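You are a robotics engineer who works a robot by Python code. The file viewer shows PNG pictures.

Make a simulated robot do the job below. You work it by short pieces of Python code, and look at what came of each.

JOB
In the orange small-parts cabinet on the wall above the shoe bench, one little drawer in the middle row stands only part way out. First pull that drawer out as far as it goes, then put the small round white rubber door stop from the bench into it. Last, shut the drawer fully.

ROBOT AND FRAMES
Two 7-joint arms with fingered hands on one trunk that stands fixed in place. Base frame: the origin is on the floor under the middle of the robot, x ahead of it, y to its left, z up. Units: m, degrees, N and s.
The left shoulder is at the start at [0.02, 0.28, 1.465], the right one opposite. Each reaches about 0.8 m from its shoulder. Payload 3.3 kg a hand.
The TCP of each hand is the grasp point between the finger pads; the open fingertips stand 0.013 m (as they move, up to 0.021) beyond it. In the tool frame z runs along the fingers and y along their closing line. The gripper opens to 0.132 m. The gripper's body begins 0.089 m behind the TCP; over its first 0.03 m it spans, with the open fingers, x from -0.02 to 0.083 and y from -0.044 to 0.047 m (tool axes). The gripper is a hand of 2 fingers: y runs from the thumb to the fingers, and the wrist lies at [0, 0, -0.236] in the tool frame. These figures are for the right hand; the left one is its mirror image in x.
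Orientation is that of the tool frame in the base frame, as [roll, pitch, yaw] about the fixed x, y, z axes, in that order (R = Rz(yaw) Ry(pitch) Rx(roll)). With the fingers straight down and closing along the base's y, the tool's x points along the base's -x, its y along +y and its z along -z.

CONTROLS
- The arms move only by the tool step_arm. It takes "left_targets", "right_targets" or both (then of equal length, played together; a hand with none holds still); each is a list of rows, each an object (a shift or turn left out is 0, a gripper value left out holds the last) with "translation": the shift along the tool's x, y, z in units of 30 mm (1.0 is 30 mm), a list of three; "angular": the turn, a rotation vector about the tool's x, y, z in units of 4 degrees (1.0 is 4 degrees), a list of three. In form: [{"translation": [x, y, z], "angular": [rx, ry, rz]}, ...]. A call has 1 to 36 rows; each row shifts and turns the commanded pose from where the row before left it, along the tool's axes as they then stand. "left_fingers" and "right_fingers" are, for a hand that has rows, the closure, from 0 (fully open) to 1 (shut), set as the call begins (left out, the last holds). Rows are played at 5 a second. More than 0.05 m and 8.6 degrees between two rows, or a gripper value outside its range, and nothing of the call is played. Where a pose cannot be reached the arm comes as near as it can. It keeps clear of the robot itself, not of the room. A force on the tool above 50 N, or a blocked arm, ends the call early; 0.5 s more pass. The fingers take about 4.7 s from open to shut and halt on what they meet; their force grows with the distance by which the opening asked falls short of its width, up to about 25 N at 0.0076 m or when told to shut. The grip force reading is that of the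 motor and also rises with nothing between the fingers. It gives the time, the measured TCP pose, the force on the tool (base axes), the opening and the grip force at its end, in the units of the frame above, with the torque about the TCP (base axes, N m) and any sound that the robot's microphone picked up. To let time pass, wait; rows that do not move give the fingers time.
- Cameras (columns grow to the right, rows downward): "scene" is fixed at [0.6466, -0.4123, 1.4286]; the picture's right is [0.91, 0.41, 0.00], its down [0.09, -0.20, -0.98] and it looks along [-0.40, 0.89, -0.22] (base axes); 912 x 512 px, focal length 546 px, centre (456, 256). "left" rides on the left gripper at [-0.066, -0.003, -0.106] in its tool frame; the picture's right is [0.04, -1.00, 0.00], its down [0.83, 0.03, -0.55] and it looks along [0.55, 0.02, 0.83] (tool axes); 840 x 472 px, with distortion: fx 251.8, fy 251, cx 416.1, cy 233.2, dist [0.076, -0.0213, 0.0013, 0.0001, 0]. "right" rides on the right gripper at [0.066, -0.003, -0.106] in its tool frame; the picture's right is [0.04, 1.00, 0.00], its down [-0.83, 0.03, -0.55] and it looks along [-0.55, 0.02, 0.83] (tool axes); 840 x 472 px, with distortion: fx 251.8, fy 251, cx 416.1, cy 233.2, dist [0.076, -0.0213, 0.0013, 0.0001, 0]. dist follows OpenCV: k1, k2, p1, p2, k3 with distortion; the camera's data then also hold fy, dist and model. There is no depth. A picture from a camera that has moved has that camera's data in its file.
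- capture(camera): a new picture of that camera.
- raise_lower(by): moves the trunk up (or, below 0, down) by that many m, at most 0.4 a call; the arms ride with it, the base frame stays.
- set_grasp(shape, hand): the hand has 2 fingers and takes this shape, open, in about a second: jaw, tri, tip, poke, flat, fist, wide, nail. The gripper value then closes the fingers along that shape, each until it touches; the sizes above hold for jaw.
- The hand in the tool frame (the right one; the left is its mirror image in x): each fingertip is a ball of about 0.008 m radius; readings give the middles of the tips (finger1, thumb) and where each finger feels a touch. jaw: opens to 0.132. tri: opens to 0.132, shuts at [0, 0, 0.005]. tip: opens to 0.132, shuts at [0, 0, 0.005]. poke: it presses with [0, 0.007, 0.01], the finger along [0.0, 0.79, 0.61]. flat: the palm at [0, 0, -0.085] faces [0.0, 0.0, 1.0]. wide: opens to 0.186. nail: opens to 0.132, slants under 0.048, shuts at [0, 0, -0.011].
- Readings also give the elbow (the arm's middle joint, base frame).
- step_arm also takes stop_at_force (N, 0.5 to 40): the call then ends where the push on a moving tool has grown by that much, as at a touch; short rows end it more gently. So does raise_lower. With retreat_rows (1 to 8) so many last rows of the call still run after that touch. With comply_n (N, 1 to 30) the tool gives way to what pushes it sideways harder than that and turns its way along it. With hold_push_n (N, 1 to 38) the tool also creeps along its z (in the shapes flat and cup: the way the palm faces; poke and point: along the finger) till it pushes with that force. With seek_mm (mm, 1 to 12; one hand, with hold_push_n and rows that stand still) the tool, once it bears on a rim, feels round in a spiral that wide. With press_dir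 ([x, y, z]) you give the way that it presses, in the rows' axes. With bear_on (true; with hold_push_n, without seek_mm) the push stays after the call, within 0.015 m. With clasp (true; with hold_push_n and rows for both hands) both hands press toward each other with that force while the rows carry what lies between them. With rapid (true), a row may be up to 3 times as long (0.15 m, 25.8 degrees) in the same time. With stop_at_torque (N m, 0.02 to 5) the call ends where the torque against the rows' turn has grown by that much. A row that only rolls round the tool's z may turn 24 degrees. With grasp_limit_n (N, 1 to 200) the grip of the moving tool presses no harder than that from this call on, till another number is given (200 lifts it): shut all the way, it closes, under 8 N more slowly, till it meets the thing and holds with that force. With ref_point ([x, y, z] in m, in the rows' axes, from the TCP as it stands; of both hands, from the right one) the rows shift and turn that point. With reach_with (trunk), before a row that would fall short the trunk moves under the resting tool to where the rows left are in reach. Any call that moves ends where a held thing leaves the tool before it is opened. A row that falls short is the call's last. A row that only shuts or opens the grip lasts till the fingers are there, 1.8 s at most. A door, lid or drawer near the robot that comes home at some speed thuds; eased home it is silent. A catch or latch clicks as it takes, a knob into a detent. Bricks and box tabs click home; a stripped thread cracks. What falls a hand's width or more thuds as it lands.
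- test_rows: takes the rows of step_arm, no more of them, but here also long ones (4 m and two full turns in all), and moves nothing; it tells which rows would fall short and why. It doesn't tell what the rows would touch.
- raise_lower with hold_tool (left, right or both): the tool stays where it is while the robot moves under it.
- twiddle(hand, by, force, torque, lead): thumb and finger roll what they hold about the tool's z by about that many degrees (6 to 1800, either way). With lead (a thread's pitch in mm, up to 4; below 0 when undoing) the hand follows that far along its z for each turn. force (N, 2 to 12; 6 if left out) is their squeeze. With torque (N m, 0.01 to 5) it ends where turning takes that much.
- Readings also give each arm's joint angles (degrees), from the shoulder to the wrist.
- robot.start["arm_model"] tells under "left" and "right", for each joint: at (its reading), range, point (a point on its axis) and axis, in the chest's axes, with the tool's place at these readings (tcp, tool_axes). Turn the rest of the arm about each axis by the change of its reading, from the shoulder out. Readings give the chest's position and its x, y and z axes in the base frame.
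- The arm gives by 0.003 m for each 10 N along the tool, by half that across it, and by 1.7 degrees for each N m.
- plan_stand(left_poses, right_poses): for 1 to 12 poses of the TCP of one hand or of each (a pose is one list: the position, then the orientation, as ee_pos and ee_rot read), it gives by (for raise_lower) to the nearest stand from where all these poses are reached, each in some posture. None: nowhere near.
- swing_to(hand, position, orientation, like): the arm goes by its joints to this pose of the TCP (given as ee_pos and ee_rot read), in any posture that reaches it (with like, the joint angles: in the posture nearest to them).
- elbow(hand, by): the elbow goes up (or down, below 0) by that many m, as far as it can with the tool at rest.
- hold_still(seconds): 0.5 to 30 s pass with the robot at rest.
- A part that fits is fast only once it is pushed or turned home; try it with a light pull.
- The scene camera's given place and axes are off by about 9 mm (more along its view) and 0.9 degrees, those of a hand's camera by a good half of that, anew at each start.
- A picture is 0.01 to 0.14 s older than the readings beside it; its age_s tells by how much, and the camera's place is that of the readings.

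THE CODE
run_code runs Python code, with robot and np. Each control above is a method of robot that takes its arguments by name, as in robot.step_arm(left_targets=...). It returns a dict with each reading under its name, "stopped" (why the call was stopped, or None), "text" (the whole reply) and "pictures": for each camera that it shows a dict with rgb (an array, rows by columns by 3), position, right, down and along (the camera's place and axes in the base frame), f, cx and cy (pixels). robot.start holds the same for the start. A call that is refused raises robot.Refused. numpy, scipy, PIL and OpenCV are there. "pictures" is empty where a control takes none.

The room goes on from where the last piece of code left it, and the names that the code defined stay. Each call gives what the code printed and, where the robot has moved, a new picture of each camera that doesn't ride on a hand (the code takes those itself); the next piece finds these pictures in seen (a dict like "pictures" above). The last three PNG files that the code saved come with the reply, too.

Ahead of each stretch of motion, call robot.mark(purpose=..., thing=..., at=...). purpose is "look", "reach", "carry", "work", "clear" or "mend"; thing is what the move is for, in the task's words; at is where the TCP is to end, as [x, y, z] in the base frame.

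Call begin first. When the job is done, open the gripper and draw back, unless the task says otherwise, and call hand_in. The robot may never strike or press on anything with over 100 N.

Request:
begin()

```text
The code runs in /workdir/runs/start0.
time_s: 0.0
left_ee_pos: [0.343, 0.3951, 1.5056]
left_ee_rot: [179.8, 0.0, -179.8]
left_contact_force: [-0.3, -0.1, -0.2]
left_wrist_torque: [0.0, -0.02, 0.0]
left_width: 0.1319
left_grip_force: 0.1
left_shape: jaw
left_fingertips: [[0.0002, 0.0739, 0.0043], [-0.0004, -0.0742, 0.005]]
left_joint angles: [161.4, 2.7, 138.8, 75.2, 82.3, 79.9, -47.8]
left_elbow: [0.1322, 0.3078, 1.733]
right_ee_pos: [0.2816, 0.0425, 1.4643]
right_ee_rot: [-179.9, 0.0, 180.0]
right_contact_force: [0.5, 0.1, -0.7]
right_wrist_torque: [0.02, -0.01, -0.01]
right_width: 0.1322
right_grip_force: 0.1
right_shape: jaw
right_fingertips: [[0.0, 0.0739, 0.005], [0.0011, -0.0741, 0.0045]]
right_joint angles: [160.8, -20.0, -118.3, 70.9, -47.6, 79.2, 106.1]
right_elbow: [0.1218, -0.1608, 1.7104]
trunk travel left (down, up): [-0.746, 0.015]
chest position: [0.0029, 0.0035, 1.4643]
chest axes: [[1.0, 0.0, -0.0023], [0.0, 1.0, -0.0018], [0.0023, 0.0018, 1.0]]
at 0 s; pictures: scene
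```

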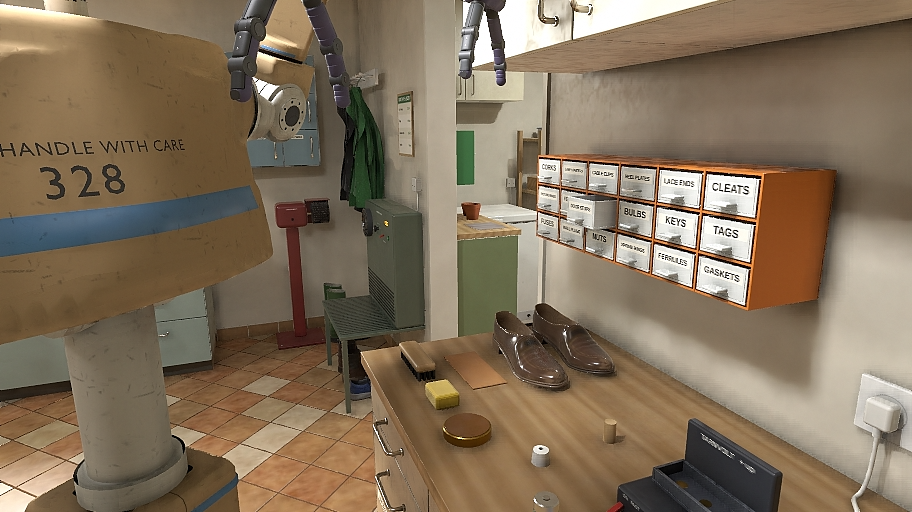

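```python
from PIL import Image
import numpy as np
print(robot.start.keys())
print(robot.start['arm_model'])
def save(p,name,crop=None,s=1):
    im=Image.fromarray(np.asarray(p['rgb']).astype(np.uint8))
    if crop: im=im.crop(crop)
    if s!=1: im=im.resize((int(im.width*s),int(im.height*s)),Image.LANCZOS)
    im.save(name)
S0=robot.start['pictures']['scene']
print({k:v for k,v in S0.items() if k!='rgb'})
L0=robot.capture(camera='left'); R0=robot.capture(camera='right')
print(L0.keys())
L0=L0['pictures']['left'];R0=R0['pictures']['right']
print({k:v for k,v in L0.items() if k!='rgb'})
print({k:v for k,v in R0.items() if k!='rgb'})
save(L0,'L0.png');save(R0,'R0.png');save(S0,'S0c.png',(520,140,720,290),5)
```

```text
dict_keys(['stopped', 'text', 'time_s', 'left_ee_pos', 'left_ee_rot', 'left_contact_force', 'left_wrist_torque', 'left_width', 'left_grip_force', 'left_shape', 'left_fingertips', 'left_joint angles', 'left_elbow', 'right_ee_pos', 'right_ee_rot', 'right_contact_force', 'right_wrist_torque', 'right_width', 'right_grip_force', 'right_shape', 'right_fingertips', 'right_joint angles', 'right_elbow', 'trunk travel left (down, up)', 'chest position', 'chest axes', 'pictures', 'arm_model'])
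{'left': {'at': [161.37, 2.71, 138.78, 75.23, 82.3, 79.92, -47.76], 'range': [[-66.0, 170.0], [-23.0, 147.0], [-147.0, 147.0], [2.0, 144.0], [-84.0, 84.0], [-115.0, 115.0], [-172.0, 172.0]], 'point': [[0.0162, 0.2115, 0.0013], [0.0162, 0.2776, 0.0015], [0.0439, 0.2815, 0.0842], [0.1284, 0.3094, 0.2698], [0.2827, 0.4344, 0.2944], [0.3345, 0.3878, 0.2819], [0.3347, 0.3882, 0.2269]], 'axis': [[0.0, -1.0, -0.0018], [-0.9484, -0.0006, 0.317], [-0.3166, -0.0455, -0.9475], [-0.6362, 0.751, 0.1766], [-0.1268, 0.124, -0.9842], [0.6689, 0.7433, 0.0075], [-0.0033, -0.007, 1.0]], 'slides': [False, False, False, False, False, False, False], 'tcp': [0.3353, 0.3895, 0.0455], 'tool_axes': [[-1.0, -0.0045, -0.0034], [-0.0046, 1.0, 0.007], [0.0033, 0.007, -1.0]]}, 'right': {'at': [160.79, -19.99, -118.28, 70.87, -47.61, 79.22, 106.15], 'range': [[-66.0, 170.0], [-23.0, 147.0], [-147.0, 147.0], [2.0, 144.0], [-84.0, 84.0], [-115.0, 115.0], [-172.0, 172.0]], 'point': [[0.0163, -0.2168, 0.0006], [0.0163, -0.2829, 0.0004], [0.0431, -0.2532, 0.0781], [0.1155, -0.1604, 0.2469], [0.2058, 0.0181, 0.2505], [0.2726, 0.0375, 0.2376], [0.2729, 0.0376, 0.1826]], 'axis': [[0.0, -1.0, -0.0018], [0.9452, 0.0006, -0.3266], [0.3069, 0.3402, 0.8888], [-0.8852, 0.4451, 0.1353], [0.1754, 0.0499, 0.9832], [-0.2786, 0.9604, 0.0009], [0.0043, 0.0022, -1.0]], 'slides': [False, False, False, False, False, False, False], 'tcp': [0.2736, 0.038, 0.0013], 'tool_axes': [[-1.0, -0.0005, -0.0043], [-0.0005, 1.0, 0.0022], [0.0043, 0.0022, -1.0]]}}
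{'position': array([ 0.6466, -0.4123,  1.4286]), 'right': array([0.914 , 0.4056, 0.    ]), 'down': array([ 0.0894, -0.2014, -0.9754]), 'along': array([-0.3957,  0.8916, -0.2203]), 'f': 546.5, 'cx': 456.0, 'cy': 256.0, 'age_s': 0.043}
dict_keys(['stopped', 'text', 'taken', 'pictures'])
{'position': array([0.4093, 0.3935, 1.6114]), 'right': array([-0.0375, -0.9993, -0.0031]), 'down': array([-0.831 ,  0.0295,  0.5555]), 'along': array([-0.5549,  0.0235, -0.8315]), 'f': 251.8, 'cx': 416.1, 'cy': 233.2, 'fy': 251.0, 'dist': array([ 0.076 , -0.0213,  0.0013,  0.0001,  0.    ]), 'model': 'radial', 'age_s': 0.028}
{'position': array([0.2147, 0.0398, 1.568 ]), 'right': array([-0.0416,  0.9991, -0.0019]), 'down': array([0.8325, 0.0357, 0.5529]), 'along': array([ 0.5525,  0.0214, -0.8332]), 'f': 251.8, 'cx': 416.1, 'cy': 233.2, 'fy': 251.0, 'dist': array([ 0.076 , -0.0213,  0.0013,  0.0001,  0.    ]), 'model': 'radial', 'age_s': 0.027}
at 0 s; pictures: L0.png, R0.png, S0c.png
```

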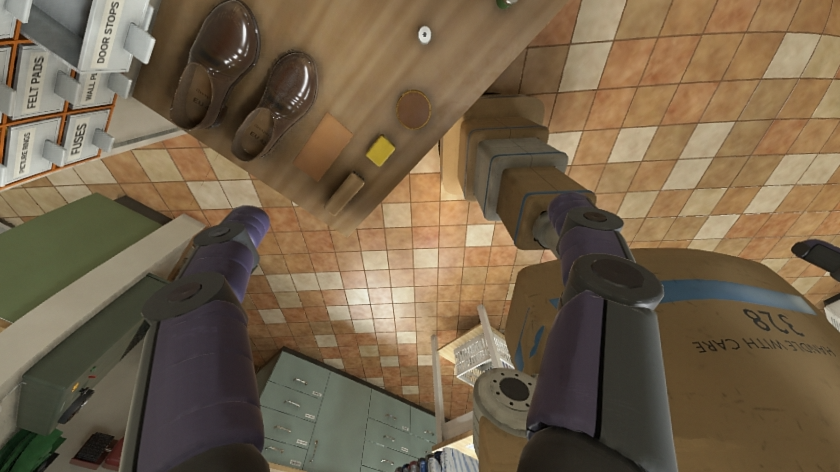

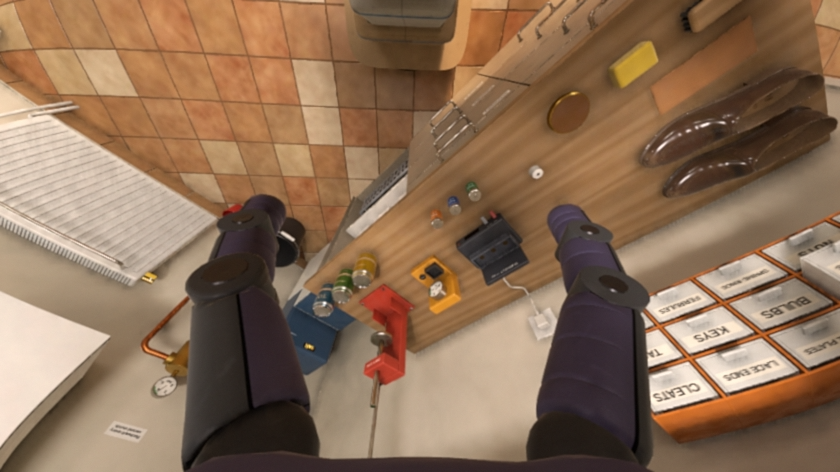

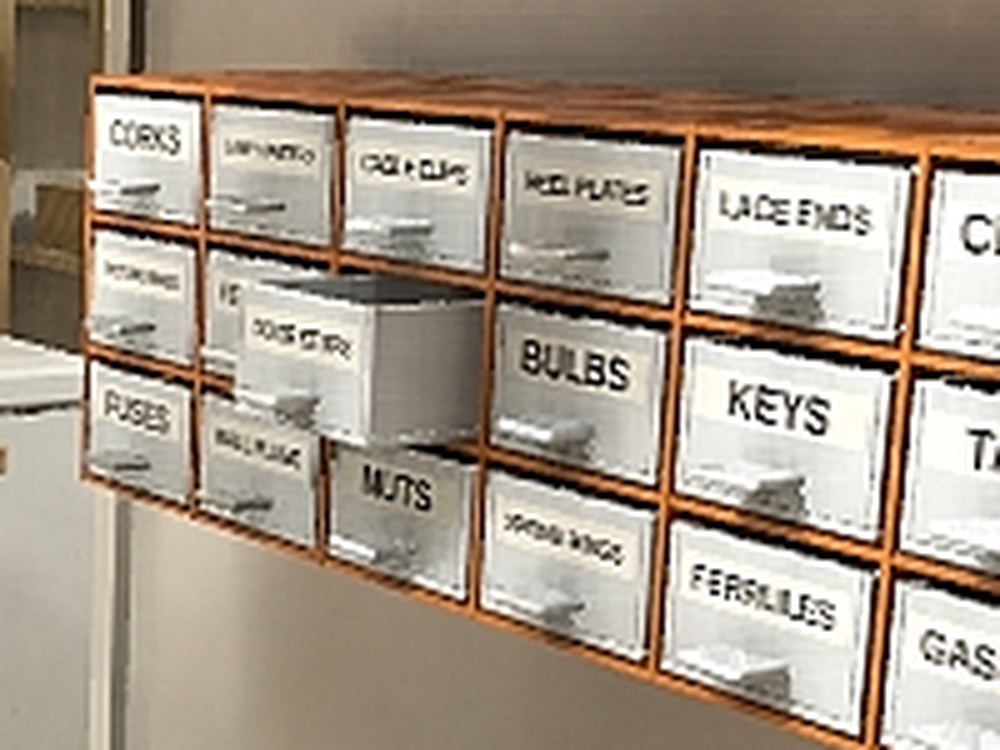

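```python
import cv2
from PIL import ImageDraw
def zoom(p,name,crop,s=5,grid=10,pts=None):
    im=Image.fromarray(np.asarray(p['rgb']).astype(np.uint8)).crop(crop)
    im=im.resize((int(im.width*s),int(im.height*s)),Image.BICUBIC)
    d=ImageDraw.Draw(im)
    if grid:
        for x in range((crop[0]//grid+1)*grid,crop[2],grid):
            X=(x-crop[0]+0.5)*s
            d.line([(X,0),(X,8)],fill=(0,255,0)); d.text((X-8,10),str(x),fill=(0,255,0))
            for y in range((crop[1]//grid+1)*grid,crop[3],grid):
                Y=(y-crop[1]+0.5)*s
                d.point([(X,Y),(X+1,Y),(X,Y+1),(X-1,Y),(X,Y-1)],fill=(0,255,0))
        for y in range((crop[1]//grid+1)*grid,crop[3],grid):
            Y=(y-crop[1]+0.5)*s
            d.line([(0,Y),(8,Y)],fill=(0,255,0)); d.text((10,Y-5),str(y),fill=(0,255,0))
    if pts is not None:
        for q in pts:
            X=(q[0]-crop[0]+0.5)*s;Y=(q[1]-crop[1]+0.5)*s
            d.ellipse([X-3,Y-3,X+3,Y+3],outline=(255,0,0))
    im.save(name)
def ray(p,uv):
    if 'dist' in p:
        K=np.array([[p['f'],0,p['cx']],[0,p['fy'],p['cy']],[0,0,1]])
        x,y=cv2.undistortPointsIter(np.array([[uv]],float),K,np.array(p['dist'],float),None,None,(3,100,1e-10))[0,0]
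    else:
        x=(uv[0]-p['cx'])/p['f'];y=(uv[1]-p['cy'])/p['f']
    d=x*np.array(p['right'])+y*np.array(p['down'])+np.array(p['along'])
    return np.array(p['position']),d/np.linalg.norm(d)
def proj(p,P):
    v=np.array(P)-p['position']
    x=v@p['right']/(v@p['along']);y=v@p['down']/(v@p['along'])
    if 'dist' in p:
        k1,k2,p1,p2,k3=p['dist'];r2=x*x+y*y;c=1+k1*r2+k2*r2*r2+k3*r2**3
        x,y=x*c+2*p1*x*y+p2*(r2+2*x*x),y*c+p1*(r2+2*y*y)+2*p2*x*y
        return np.array([p['f']*x+p['cx'],p['fy']*y+p['cy']])
    return np.array([p['f']*x+p['cx'],p['f']*y+p['cy']])
def tri(*obs):
    A=np.zeros((3,3));b=np.zeros(3)
    for p,uv in obs:
        o,d=ray(p,uv);M=np.eye(3)-np.outer(d,d);A+=M;b+=M@o
    P=np.linalg.solve(A,b)
    return P,[np.round(proj(p,P)-uv,1) for p,uv in obs]
def onz(p,uv,z):
    o,d=ray(p,uv);return o+d*(z-o[2])/d[2]
zoom(L0,'a.png',(0,0,200,200),5)
zoom(R0,'b.png',(630,200,840,460),4)
zoom(S0,'c.png',(525,140,845,320),4,20)
```

```text
at 0 s; pictures: a.png, b.png, c.png
```

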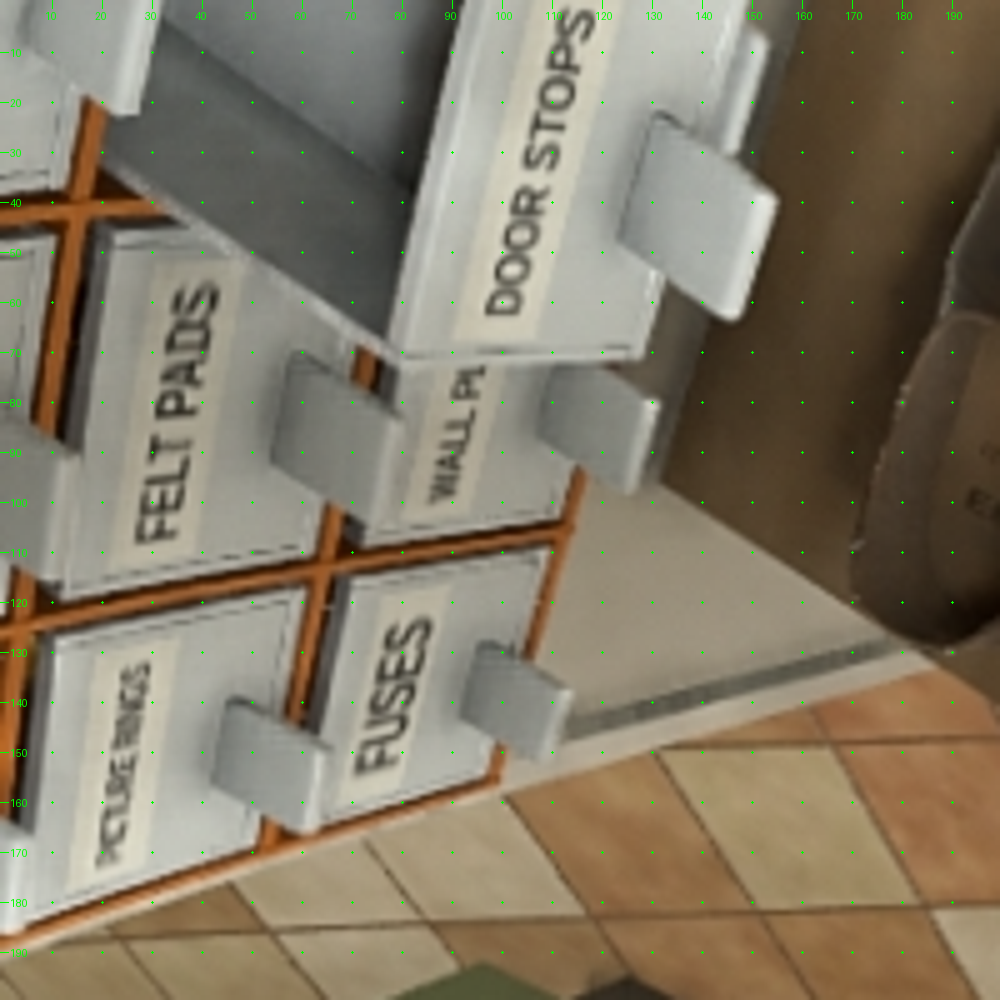

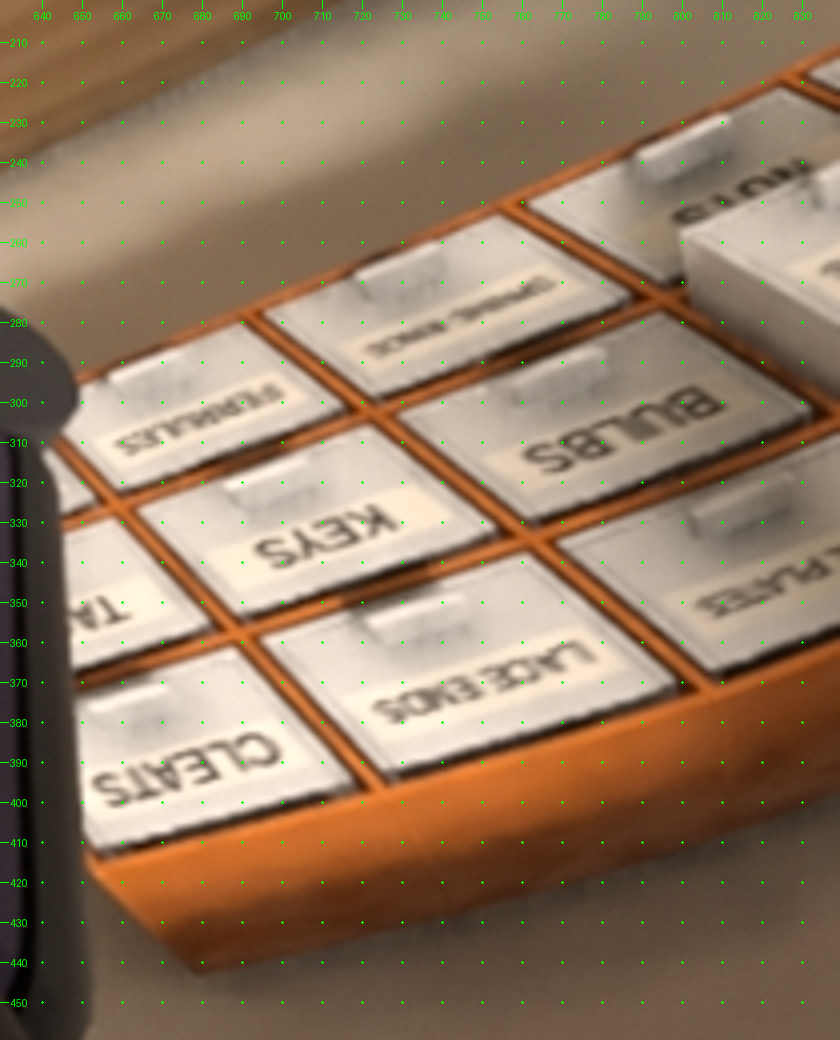

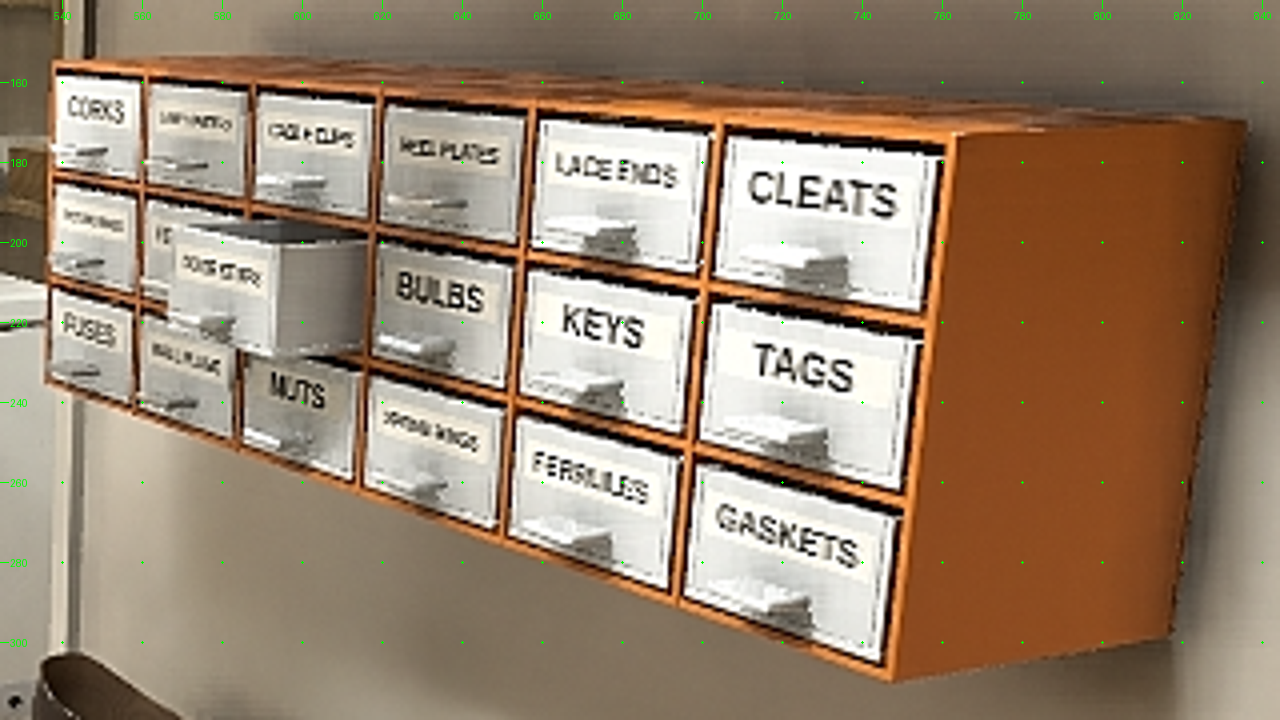

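```python
zoom(L0,'a.png',(290,0,530,240),4,20)
zoom(R0,'b.png',(420,0,780,300),3,20)
zoom(S0,'c.png',(350,320,670,512),4,20)
```

```text
at 0 s; pictures: a.png, b.png, c.png
```

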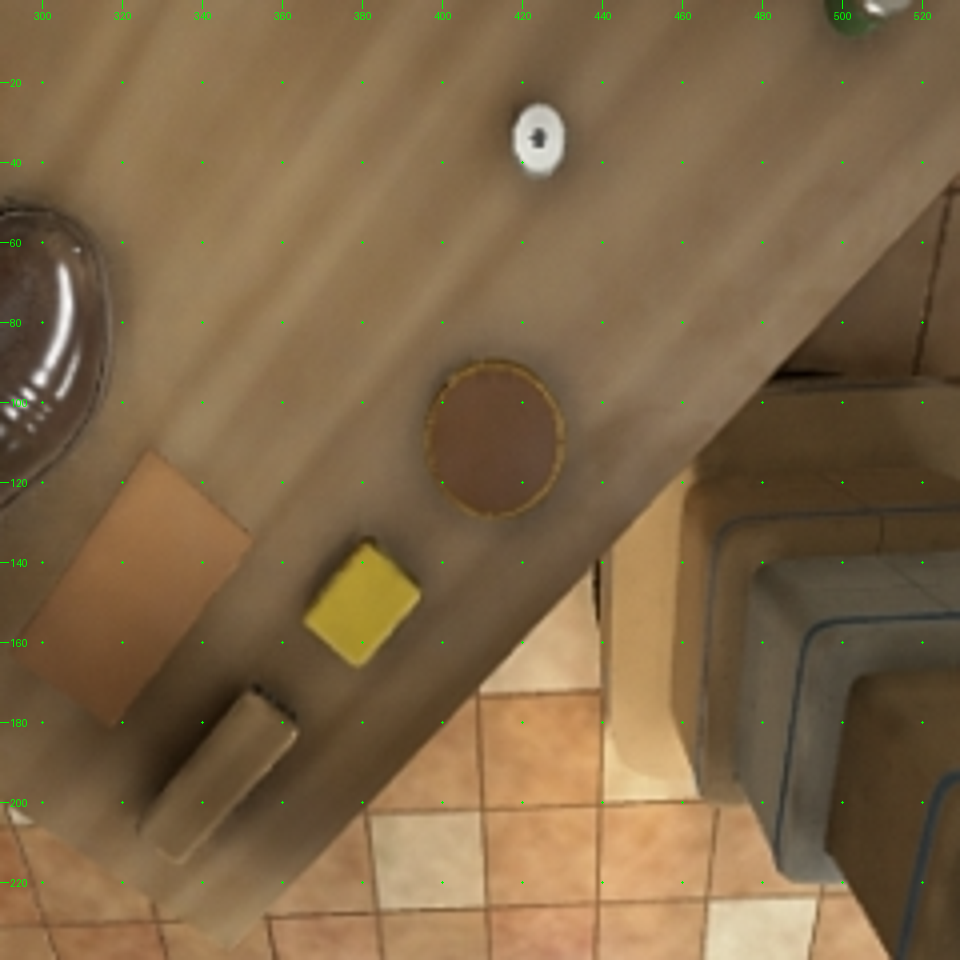

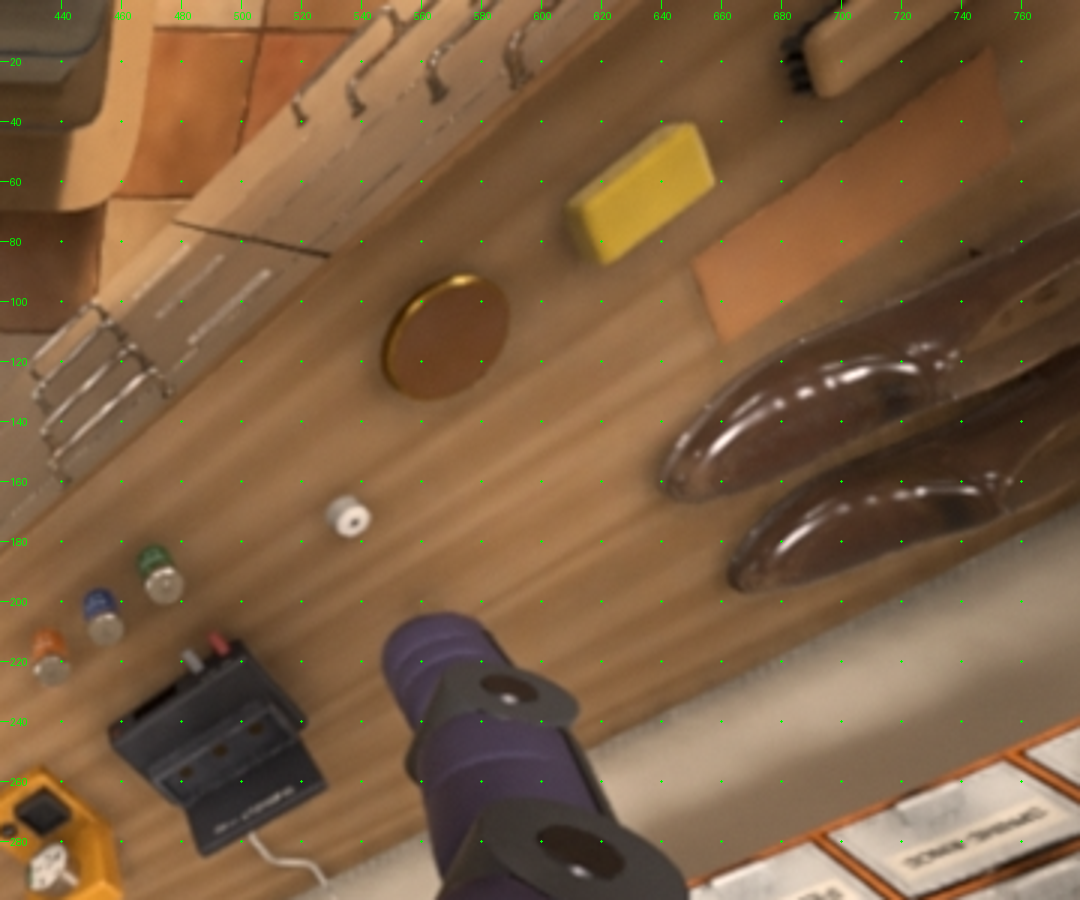

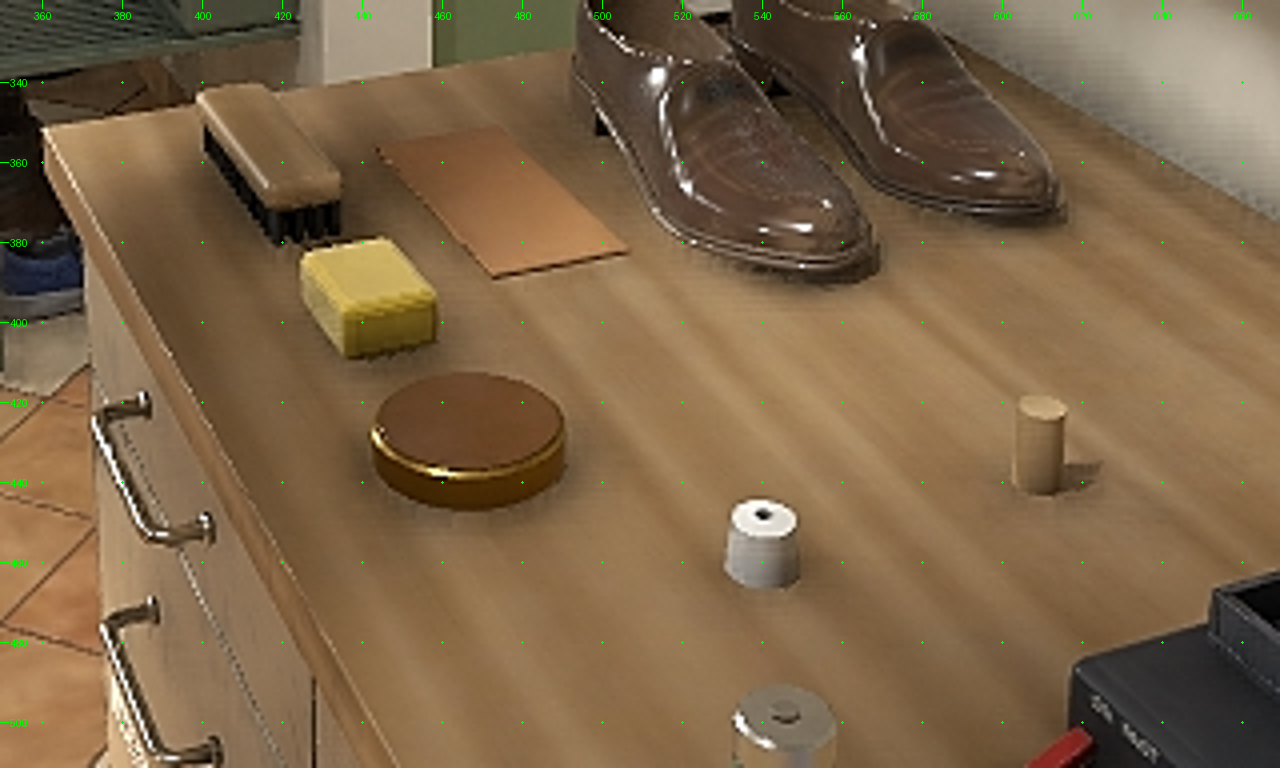

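```python
from scipy.optimize import least_squares
from scipy.spatial.transform import Rotation as Rot
np.set_printoptions(precision=4,suppress=True,linewidth=150)
gS={(0,0):(538,156),(1,0):(561,158),(2,0):(587.8,160.3),(3,0):(619.5,162.8),(4,0):(657.8,165.5),(5,0):(704,169.3),(6,0):(762.3,174.3),(0,1):(537.5,183),(1,1):(560,186.8),(3,1):(617.8,196.5),(4,1):(655.3,203),(5,1):(700.5,210.5),(6,1):(757.3,220),(0,2):(537,209.3),(1,2):(559,214.8),(3,2):(616,230),(4,2):(652.3,239.3),(5,2):(696.8,250.5),(6,2):(752,265.3),(0,3):(536.3,235),(1,3):(558,242.3),(2,3):(584,251.3),(3,3):(614.3,261.5),(4,3):(650,274.3),(5,3):(693.3,289.3),(6,3):(747,308.3)}
gL={(2,1):(15.1,41.1),(1,1):(6.5,123.1),(1,2):(64.3,113.5),(1,3):(112.5,105.9),(0,3):(98.3,155.5),(0,2):(53.1,169.1)}
gR={(2,3):(827,218.5),(3,3):(757,250.3),(4,3):(692,278.3),(3,2):(795,274),(4,2):(722.5,302.5),(5,2):(659,326.3),(4,1):(762,334),(5,1):(689,358),(4,0):(805.8,371.5),(5,0):(724,396.5),(6,0):(653.3,415.8)}
free={'stop':{'S':(540.3,448),'L':(424.2,34),'R':(537.5,173.7)},
'tin':{'S':(466.6,424.5),'L':(413.3,109.2),'R':(569,112.5)},
'lea1':{'S':(472.8,388.3),'L':(352.3,134.5),'R':(650.5,87.5)},
'lea2':{'S':(506.3,382.3),'L':(327,111.5),'R':(660.5,114.5)},
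'lea3':{'S':(474,350.8),'L':(292.5,161),'R':(756.5,51)},
'lea4':{'S':(443.5,356.3),'L':(317,181),'R':(749.5,15)},
'corner':{'S':(360.5,351.8),'L':(347,236.5)}}
def adj(p,x):
    q=dict(p);R=Rot.from_rotvec(x[3:6]).as_matrix()
    q['position']=np.array(p['position'])+x[:3]
    for k in('right','down','along'): q[k]=R@np.array(p[k])
    return q
names=list(free)
def node(g,i,j):
    u=np.array([np.cos(g[3]),np.sin(g[3]),0])
    return g[:3]+u*g[4]*i-np.array([0,0,g[5]*j])
def res(x):
    C={'S':adj(S0,x[0:6]),'L':adj(L0,x[6:12]),'R':adj(R0,x[12:18])}
    g=x[18:24];r=[]
    for k,G in(('S',gS),('L',gL),('R',gR)):
        for ij,uv in G.items(): r+=list((proj(C[k],node(g,*ij))-uv)/0.6)
    for n,nm in enumerate(names):
        for k,uv in free[nm].items(): r+=list((proj(C[k],x[24+3*n:27+3*n])-uv)/0.8)
    r+=list(x[0:3]/0.006)+list(x[3:6]/0.01)
    for o in(6,12): r+=list(x[o:o+3]/0.0035)+list(x[o+3:o+6]/0.006)
    return np.array(r)
C0={'S':S0,'L':L0,'R':R0}
a=tri((S0,gS[0,2]),(L0,gL[0,2]));b=tri((S0,gS[5,2]),(R0,gR[5,2]));print(a,b)
x0=np.r_[np.zeros(18),a[0]+[0,0,.12],np.arctan2(*(b[0]-a[0])[[1,0]]),0.09,0.06,np.concatenate([tri(*[(C0[k],uv) for k,uv in free[n].items()])[0] for n in names])]
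sol=least_squares(res,x0);x=sol.x
cov=np.linalg.inv(sol.jac.T@sol.jac);sd=np.sqrt(np.diag(cov))
print(sol.cost,len(sol.fun));print(x[:18].reshape(3,6));print(x[18:24],np.degrees(x[21]),sd[18:24])
for n,nm in enumerate(names): print(nm,x[24+3*n:27+3*n],sd[24+3*n:27+3*n])
Sa,La,Ra=adj(S0,x[0:6]),adj(L0,x[6:12]),adj(R0,x[12:18]);g=x[18:24].copy()
```

```text
(array([0.2863, 0.9163, 1.2417]), [array([ 2.7, -0.2]), array([5.2, 4.1])]) (array([0.6482, 0.5461, 1.2333]), [array([-3.1,  4. ]), array([2.4, 4.3])])
32.202782444630024 144
[[ 0.0105  0.0004 -0.0055 -0.009   0.0075 -0.0026]
 [-0.0042 -0.0027 -0.0008 -0.001  -0.0063  0.0011]
 [ 0.0007  0.0026  0.0026  0.0011 -0.0086 -0.008 ]]
[ 0.2849  0.9387  1.3562 -0.7858  0.1072  0.0665] -45.02104812119975 [0.0038 0.0079 0.0033 0.0044 0.0009 0.0006]
stop [0.4552 0.3737 0.9141] [0.003  0.0039 0.006 ]
tin [0.312  0.4033 0.9078] [0.0031 0.0041 0.0061]
lea1 [0.2583 0.5681 0.8927] [0.0034 0.0053 0.0064]
lea2 [0.3134 0.6227 0.8918] [0.0034 0.0057 0.0065]
lea3 [0.1882 0.7493 0.8943] [0.004  0.007  0.0068]
lea4 [0.1299 0.6963 0.8915] [0.0042 0.0066 0.0067]
corner [-0.0747  0.6481  0.8895] [0.0059 0.0069 0.0068]
at 0 s; pictures: none, as the robot has not moved
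```

```python
N=np.array([1,1,0])/2**.5;B=np.array([-1,1,0])/2**.5;Z=np.array([0,0,1.])
M=np.array([N,B,Z])
def toC(P): return M@np.array(P)
def toB(c): return M.T@np.array(c)
def onpl(p,uv,ax,val):
    o,d=ray(p,uv);o=toC(o);d=toC(d);return o+d*(val-o[ax])/d[ax]
for ij in[(0,0),(6,0),(2,1),(3,1),(2,2),(3,2),(6,3)]: print(ij,toC(node(g,*ij)))
print('stop',toC(x[24:27]),'corner',toC(x[42:45]))
for nm,ob in {'TL':((Sa,(567.5,195)),(La,(79,72))),'BL':((Sa,(566.3,221)),(La,(128,71))),'BR':((Sa,(592.5,228.5)),(Ra,(800,258)))}.items():
    P,e=tri(*ob);print(nm,toC(P),e)
zoom(S0,'a.png',(555,185,625,240),14,10)
zoom(L0,'b.png',(70,0,170,100),10,10)
zoom(S0,'c.png',(690,165,770,310),7,10)
```

```text
(0, 0) [0.8652 0.4623 1.3562]
(6, 0) [ 0.865  -0.1812  1.3562]
(2, 1) [0.8652 0.2478 1.2897]
(3, 1) [0.8651 0.1405 1.2897]
(2, 2) [0.8652 0.2478 1.2232]
(3, 2) [0.8651 0.1405 1.2232]
(6, 3) [ 0.865  -0.1812  1.1567]
stop [ 0.5861 -0.0577  0.9141] corner [0.4054 0.5111 0.8895]
TL [0.8115 0.2384 1.2856] [array([ 0., -0.]), array([0.1, 0.1])]
BL [0.8111 0.2393 1.2297] [array([-0.1, -0. ]), array([-0.1, -0.1])]
BR [0.8121 0.1447 1.229 ] [array([ 0.1, -0.2]), array([-0.2, -0.2])]
at 0 s; pictures: a.png, b.png, c.png
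```

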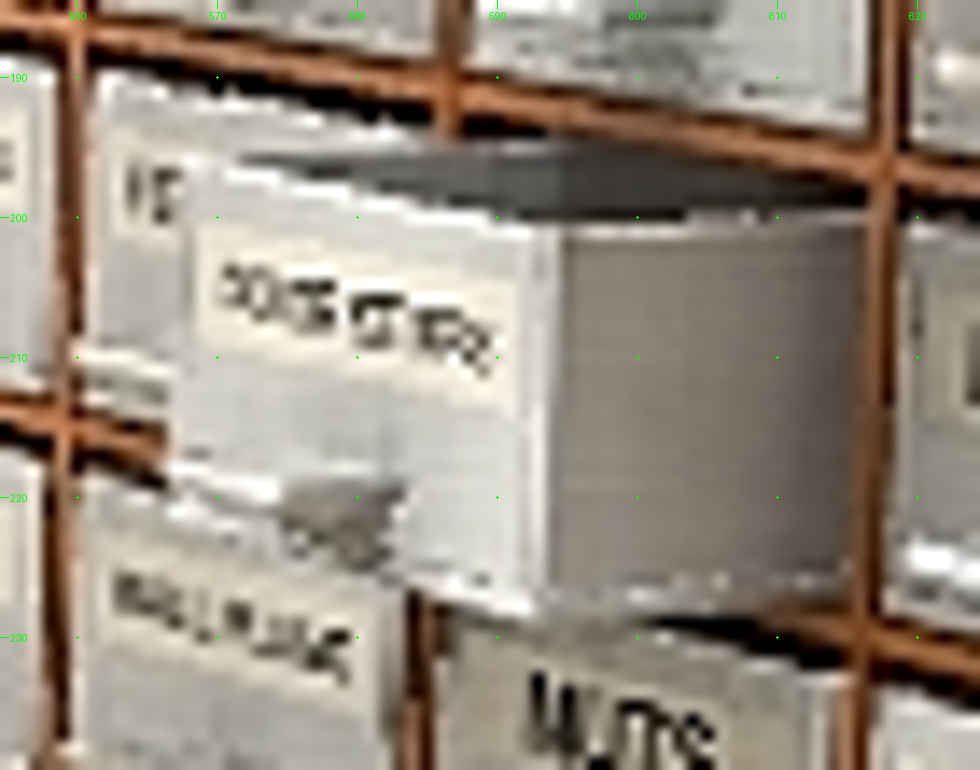

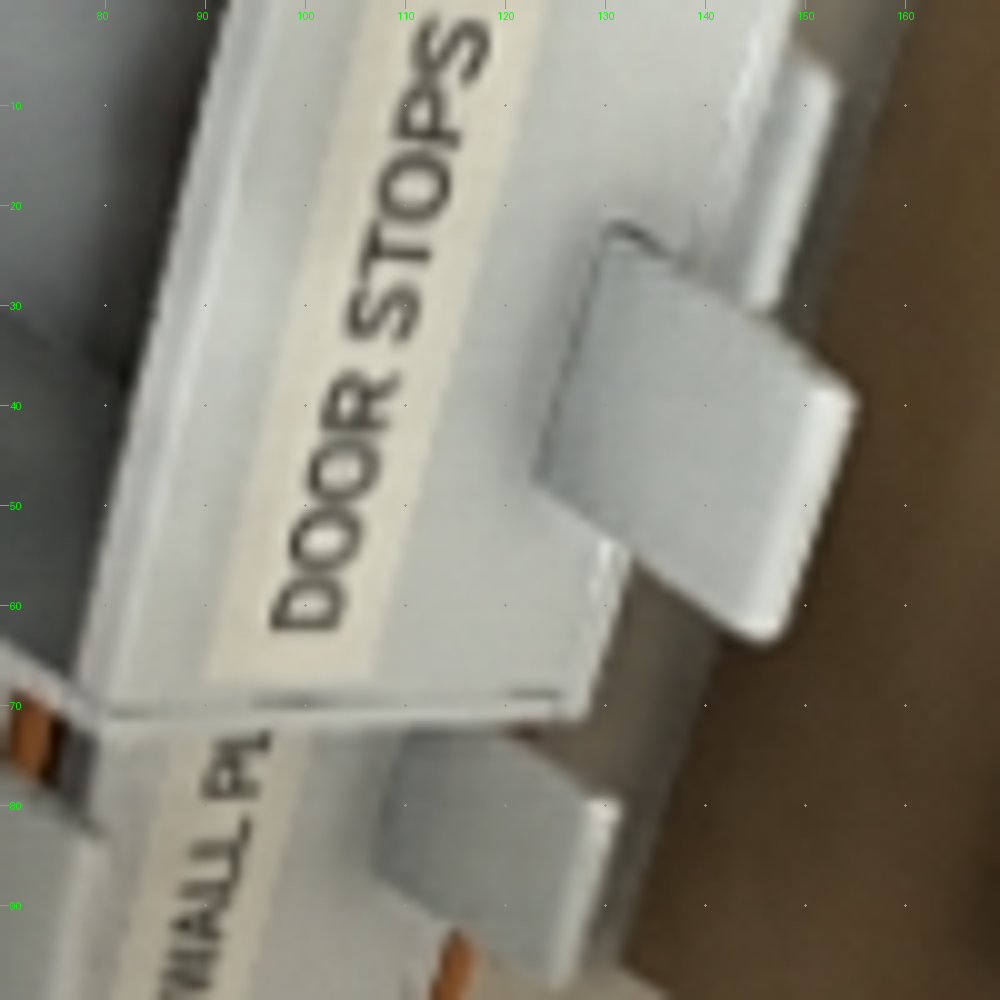

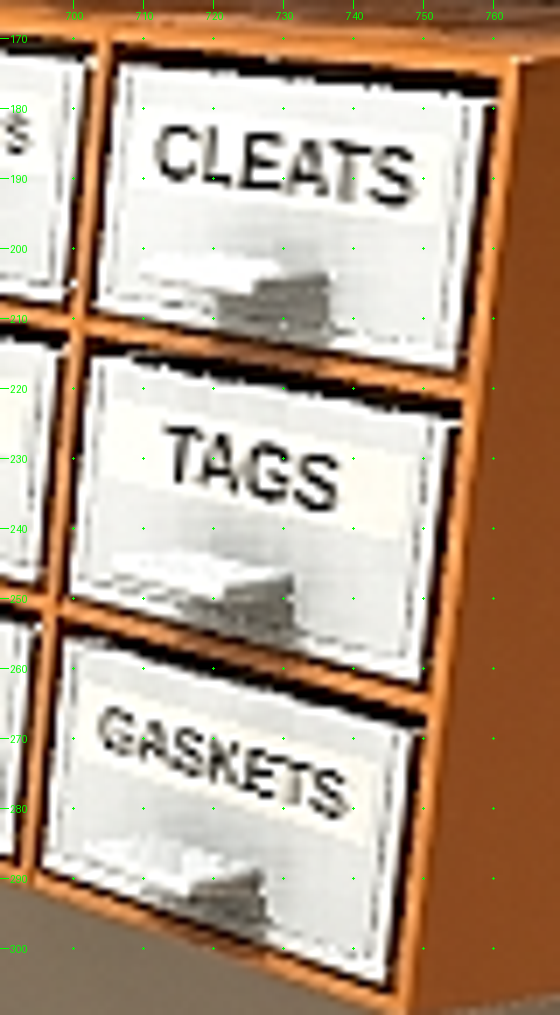

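```python
af=0.8115
p1=onpl(La,(123,47.5),0,af);p2=onpl(La,(130.5,22),0,af);print(p1,p2)
zt=(p1[2]+p2[2])/2
for uv in[(143,62),(151,37),(147,64),(155,39.5)]: print(onpl(La,uv,2,zt))
print('scene tab',onpl(Sa,(583.3,219),0,af),onpl(Sa,(574.5,219.3),1,p2[1]))
print('cab back',onpl(Sa,(836,169.5),1,-0.183),onpl(Sa,(817,298),1,-0.183))
# upper cupboard
zoom(S0,'a.png',(440,0,912,150),2.5,20)
# stop
zoom(S0,'b.png',(520,435,560,475),20,5)
cs=toC(x[24:27])
o,d=ray(Sa,(540.3,448));dist=np.linalg.norm(x[24:27]-o);print(dist, (x[24:27]-o)@Sa['along']/546.5)
print('cork',onpl(Sa,(609,440),2,0.89))
for nm,uv in {'batt':(473,194),'charger1':(500,214),'charger2':(522,240),'charger3':(528,262)}.items(): print(nm,onpl(Ra,uv,2,0.93))
```

```text
[0.8115 0.2082 1.2436] [0.8115 0.1772 1.2428]
[0.792  0.2086 1.2432]
[0.7916 0.1764 1.2432]
[0.7882 0.2076 1.2432]
[0.7878 0.1759 1.2432]
scene tab [0.8115 0.1771 1.2431] [0.7906 0.1772 1.2439]
cab back [ 1.0142 -0.183   1.358 ] [ 1.0133 -0.183   1.1542]
0.9575315425912215 0.0016359675973999514
cork [ 0.7299 -0.0483  0.89  ]
batt [ 0.5096 -0.214   0.93  ]
charger1 [ 0.6147 -0.195   0.93  ]
charger2 [ 0.7396 -0.1969  0.93  ]
charger3 [ 0.8313 -0.2287  0.93  ]
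at 0 s; pictures: a.png, b.png
```

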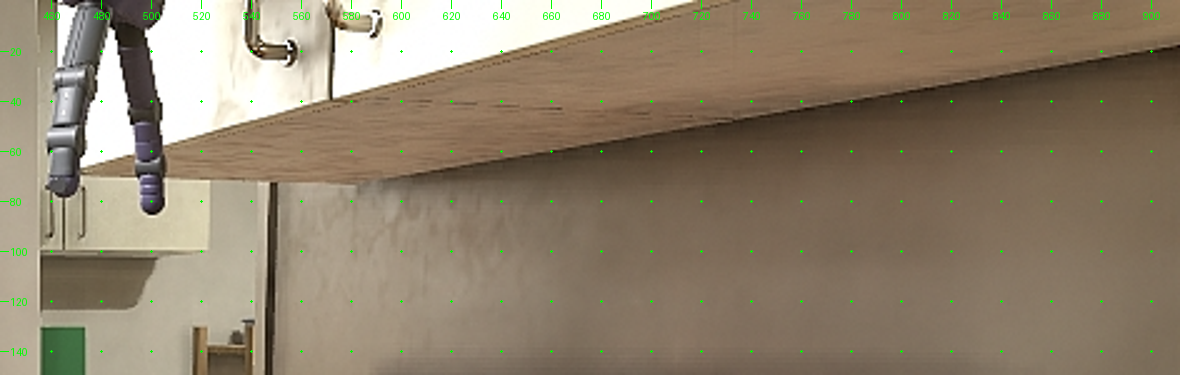

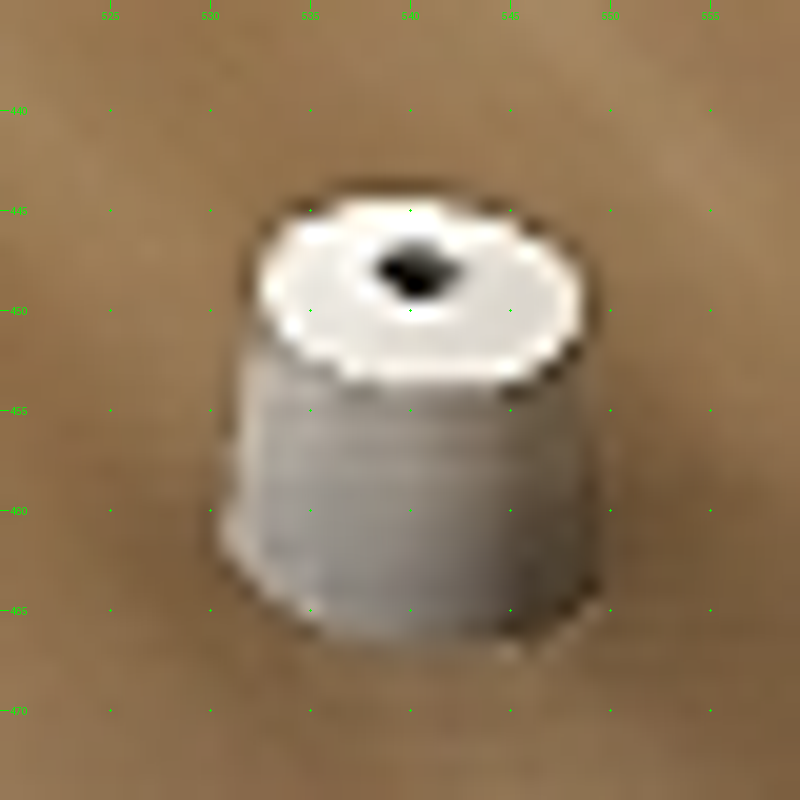

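```python
for uv in[(911,17),(760,42.5),(590,71)]: print(onpl(Sa,uv,0,1.014))
zc=onpl(Sa,(760,42.5),0,1.014)[2]
for uv in[(470,68),(571,38.5),(700,0),(500,71)]: print(onpl(Sa,uv,2,zc))
ac=onpl(Sa,(571,38.5),2,zc)[0]
print('handles',onpl(Sa,(556,20),0,ac),onpl(Sa,(589,9),0,ac))
h=onpl(Sa,(556,20),0,ac);print(onpl(Sa,(540,19),1,h[1]))
st=robot.start
for k in['left_ee_pos','right_ee_pos','left_elbow','right_elbow']: print(k,toC(st[k]))
print(toC([0.02,0.28,1.465]),toC([0.02,-0.28,1.465]))
import inspect
for f in ['step_arm','test_rows','swing_to','plan_stand','raise_lower','set_grasp','mark','elbow']:
    try: print(f,inspect.signature(getattr(robot,f)))
    except Exception as e: print(f,e)
```

```text
[ 1.014  -0.2527  1.5615]
[ 1.014  -0.0231  1.562 ]
[1.014  0.4714 1.5635]
[0.6877 0.4753 1.562 ]
[0.6787 0.0375 1.562 ]
[ 0.6699 -0.2379  1.562 ]
[0.7851 0.5175 1.562 ]
handles [0.6787 0.0847 1.5975] [ 0.6787 -0.0088  1.5967]
[0.6486 0.0847 1.5974]
left_ee_pos [0.5219 0.0368 1.5056]
right_ee_pos [ 0.2292 -0.1691  1.4643]
left_elbow [0.3111 0.1242 1.733 ]
right_elbow [-0.0276 -0.1998  1.7104]
[0.2121 0.1838 1.465 ] [-0.1838 -0.2121  1.465 ]
step_arm (**given)
test_rows (**given)
swing_to (**given)
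plan_stand (**given)
raise_lower (**given)
set_grasp (**given)
mark (**given)
elbow (**given)
at 0 s; pictures: none, as the robot has not moved
```

```python
AM=st['arm_model']['left']
q0=np.array(AM['at']);rng_=np.array(AM['range']);PT=np.array(AM['point']);AX=np.array(AM['axis']);AX/=np.linalg.norm(AX,axis=1)[:,None]
def fk(q,cp=None,ca=None):
    cp=np.array(st['chest position']) if cp is None else np.array(cp)
    ca=np.array(st['chest axes']).T if ca is None else np.array(ca).T
    R=np.eye(3);t=np.zeros(3);pts=[]
    for i in range(7):
        pts.append(R@PT[i]+t)
        Ri=Rot.from_rotvec(AX[i]*np.radians(q[i]-q0[i])).as_matrix()
        t=R@(PT[i]-Ri@PT[i])+t;R=R@Ri
    p=R@np.array(AM['tcp'])+t;T=R@np.array(AM['tool_axes']).T
    return cp+ca@p,ca@T,np.array([cp+ca@k for k in pts])
print(fk(st['left_joint angles']))
def eul(R): return Rot.from_matrix(R).as_euler('xyz',degrees=True)
def mat(e): return Rot.from_euler('xyz',e,degrees=True).as_matrix()
def ori(pitch,roll=0,yaw=0):
    # cabinet frame: pitch = deg below the horizontal, yaw to the left, roll about tool z
    z=np.array([np.cos(np.radians(pitch)),0,-np.sin(np.radians(pitch))]);y=np.array([0,1.,0]);xx=np.cross(y,z)
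    R=Rot.from_euler('z',yaw,degrees=True).as_matrix()@np.array([xx,y,z]).T@Rot.from_euler('z',roll,degrees=True).as_matrix()
    return M.T@R
def ik(p,R,qs,cp=None,ca=None,w=1e-4):
    def f(q):
        P,T,_=fk(q,cp,ca)
        return np.r_[(P-p)*10,Rot.from_matrix(T@R.T).as_rotvec(),w*(q-qs)]
    s=least_squares(f,np.clip(qs,rng_[:,0]+1.1,rng_[:,1]-1.1),bounds=(rng_[:,0]+1,rng_[:,1]-1),max_nfev=60)
    return s.x,np.linalg.norm(s.fun[:6])
rs=np.random.RandomState(0)
def iks(c,R,dz=0,n=14):
    cp=np.array(st['chest position'])+[0,0,dz];out=[]
    for k in range(n):
        qs=q0 if k==0 else rs.uniform(rng_[:,0],rng_[:,1])
        q,e=ik(toB(c),R,qs,cp)
        if e<0.01: out.append((q,toC(fk(q,cp)[2][3])))
    for q,e in sorted(out,key=lambda t:t[1][2]): print('  ',np.round(q),np.round(e,3))
for nm,c,R,dz in[('tab+',(0.79,0.1925,1.241),ori(10,90),0),('tab-',(0.79,0.1925,1.241),ori(10,-90),0),('place',(0.82,0.1925,1.25),ori(50),0),('place-.1',(0.82,0.1925,1.25),ori(50),-.1),('pick',(0.586,-0.058,0.903),ori(50,0,-30),0),('pick-.1',(0.586,-0.058,0.903),ori(50,0,-30),-0.1)]:
    print(nm);iks(c,R,dz)
```

```text
(array([0.3385, 0.393 , 1.5086]), array([[-1.    , -0.0034,  0.0022],
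       [-0.0033,  1.    ,  0.0054],
       [-0.0023,  0.0054, -1.    ]]), array([[0.0191, 0.215 , 1.4652],
       [0.0191, 0.2811, 1.4653],
       [0.047 , 0.2851, 1.5479],
       [0.1318, 0.3133, 1.7333],
       [0.2862, 0.4383, 1.7575],
       [0.3379, 0.3916, 1.745 ],
       [0.3381, 0.392 , 1.69  ]]))
tab+
   [  5.  14.  40. 104.   2. -37.   6.] [0.304 0.216 1.189]
   [ 18.   2.  58. 104. -10. -37. -10.] [0.309 0.133 1.194]
   [ -7.  31.  24. 103.  16. -38.  25.] [0.32  0.301 1.219]
   [ 50.  -8.  95. 103. -32. -44. -42.] [0.361 0.018 1.276]
   [ 56.  -8. 102. 102. -35. -46. -47.] [0.373 0.008 1.297]
   [ 70.  -4. 118. 102. -41. -51. -62.] [ 0.406 -0.003  1.353]
   [ 15.  85. -60. 101.  44. -55.  82.] [0.435 0.369 1.419]
   [  63.   86. -112.  101.   45.  -57.   86.] [0.443 0.362 1.434]
   [ 95.  12. 146. 101. -44. -63. -99.] [0.466 0.04  1.466]
   [ -63.  142.  -22.  104.   -4.  -72. -171.] [0.494 0.169 1.544]
tab-
   [   3.   16.   38.  104.    4.  -37. -171.] [0.305 0.228 1.191]
   [ 17.   2.  56. 104. -10. -37. 171.] [0.309 0.139 1.193]
   [ 36.  -6.  79. 103. -23. -40. 152.] [0.334 0.056 1.233]
   [ -12.   40.   16.  103.   23.  -40. -145.] [0.336 0.336 1.247]
   [ 49.  -8.  94. 103. -31. -43. 140.] [0.358 0.021 1.272]
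   [ 66.  -5. 114. 102. -40. -49. 122.] [ 0.397 -0.002  1.337]
   [ 70.  -4. 118. 102. -41. -51. 118.] [ 0.405 -0.003  1.352]
   [ -17.   74.  -16.  102.   41.  -51. -111.] [0.409 0.382 1.375]
   [ 95.  12. 146. 101. -44. -63.  80.] [0.466 0.04  1.466]
   [ 95.  12. 146. 101. -44. -63.  80.] [0.467 0.04  1.466]
   [ 95.  12. 146. 101. -44. -63.  80.] [0.466 0.04  1.466]
   [ 95.  12. 146. 101. -44. -63.  80.] [0.467 0.04  1.466]
place
   [ 36.  31.  34.  83.   8. -89.  83.] [0.442 0.184 1.284]
   [ 36.  31.  38.  83.  -8. -89.  95.] [0.442 0.189 1.284]
   [ 37.  30.  31.  82.  21. -89.  72.] [0.444 0.18  1.287]
   [ 39.  46.  32.  70. -74. -78. 162.] [0.467 0.244 1.333]
   [ 39.  51.  25.  68. -77. -71. 171.] [0.469 0.26  1.347]
   [  91.   79.  -84.   74.  -63.  -26. -148.] [0.47  0.323 1.469]
   [ 95.  13.  91.  75.  59. -21. -39.] [0.474 0.058 1.491]
   [107.  15. 106.  78.  47. -11. -51.] [0.472 0.072 1.536]
   [119.  21. 123.  81.  31.  -3. -66.] [0.47  0.105 1.579]
   [-46. 146. -34.  83.   4.   2. -88.] [0.466 0.18  1.61 ]
   [-44. 144. -30.  83.  -0.   2. -91.] [0.466 0.192 1.611]
place-.1
   [  50.   41.   17.   79.   32. -101.   67.] [0.48  0.194 1.248]
   [  56.   37.   40.   76.  -49. -102.  123.] [0.485 0.18  1.258]
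   [  60.   38.   42.   71.  -67. -103.  138.] [0.49  0.182 1.275]
   [ 99.  17.  67.  66.  79. -25. -32.] [0.478 0.074 1.417]
   [ 99.  17.  68.  66.  78. -24. -32.] [0.477 0.073 1.419]
   [ 125.   73. -106.   67.  -76.  -21. -148.] [0.472 0.307 1.423]
   [108.  15.  82.  70.  69. -11. -41.] [0.467 0.072 1.453]
   [ -25.  120.   14.   75.  -54.    1. -130.] [0.451 0.296 1.492]
   [ -24.  125.    3.   77.  -47.    5. -124.] [0.446 0.286 1.51 ]
   [130.  17. 115.  79.  37.  10. -66.] [0.442 0.112 1.531]
   [-29. 146. -30.  82. -10.  15. -98.] [0.431 0.213 1.557]
pick
   [  4.  -5.  17.  74.   4. -36.  83.] [0.233 0.142 1.176]
   [  5.  24. -27.  74.   6. -39. 134.] [0.325 0.226 1.198]
   [ 11.  32. -42.  74.   6. -40. 149.] [0.359 0.233 1.216]
   [  36.   42.  -89.   74.    3.  -42. -171.] [0.433 0.209 1.274]
   [  43.   41. -101.   74.    2.  -42. -161.] [0.445 0.195 1.288]
   [ 66. -15. 146.  74.  -6. -38. -38.] [ 0.346 -0.035  1.326]
   [  66.   29. -146.   74.   -2.  -42. -120.] [0.465 0.11  1.338]
pick-.1
   [ -2.   6.   4.  99.   6. -59.  98.] [0.249 0.193 1.075]
   [  2.  -9.  17.  99.  11. -57.  73.] [0.211 0.132 1.077]
   [  2. -11.  18.  99.  12. -57.  71.] [0.208 0.126 1.079]
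   [  9. -22.  31.  99.  15. -55.  51.] [0.191 0.071 1.097]
   [  0.  25. -13.  99.  -3. -59. 131.] [0.316 0.25  1.099]
   [ 15.  46. -42.  99. -12. -57. 169.] [0.404 0.271 1.161]
   [  32.   53.  -68.   99.  -15.  -55. -171.] [0.446 0.258 1.205]
   [  32.   53.  -68.   99.  -15.  -55. -171.] [0.446 0.258 1.205]
   [  71.   49. -122.   99.  -15.  -51. -138.] [0.493 0.194 1.283]
   [ 84. -21. 146.  99.   5. -45. -45.] [ 0.343 -0.071  1.314]
   [ 84. -21. 146.  99.   5. -45. -45.] [ 0.343 -0.071  1.314]
at 0 s; pictures: none, as the robot has not moved
```

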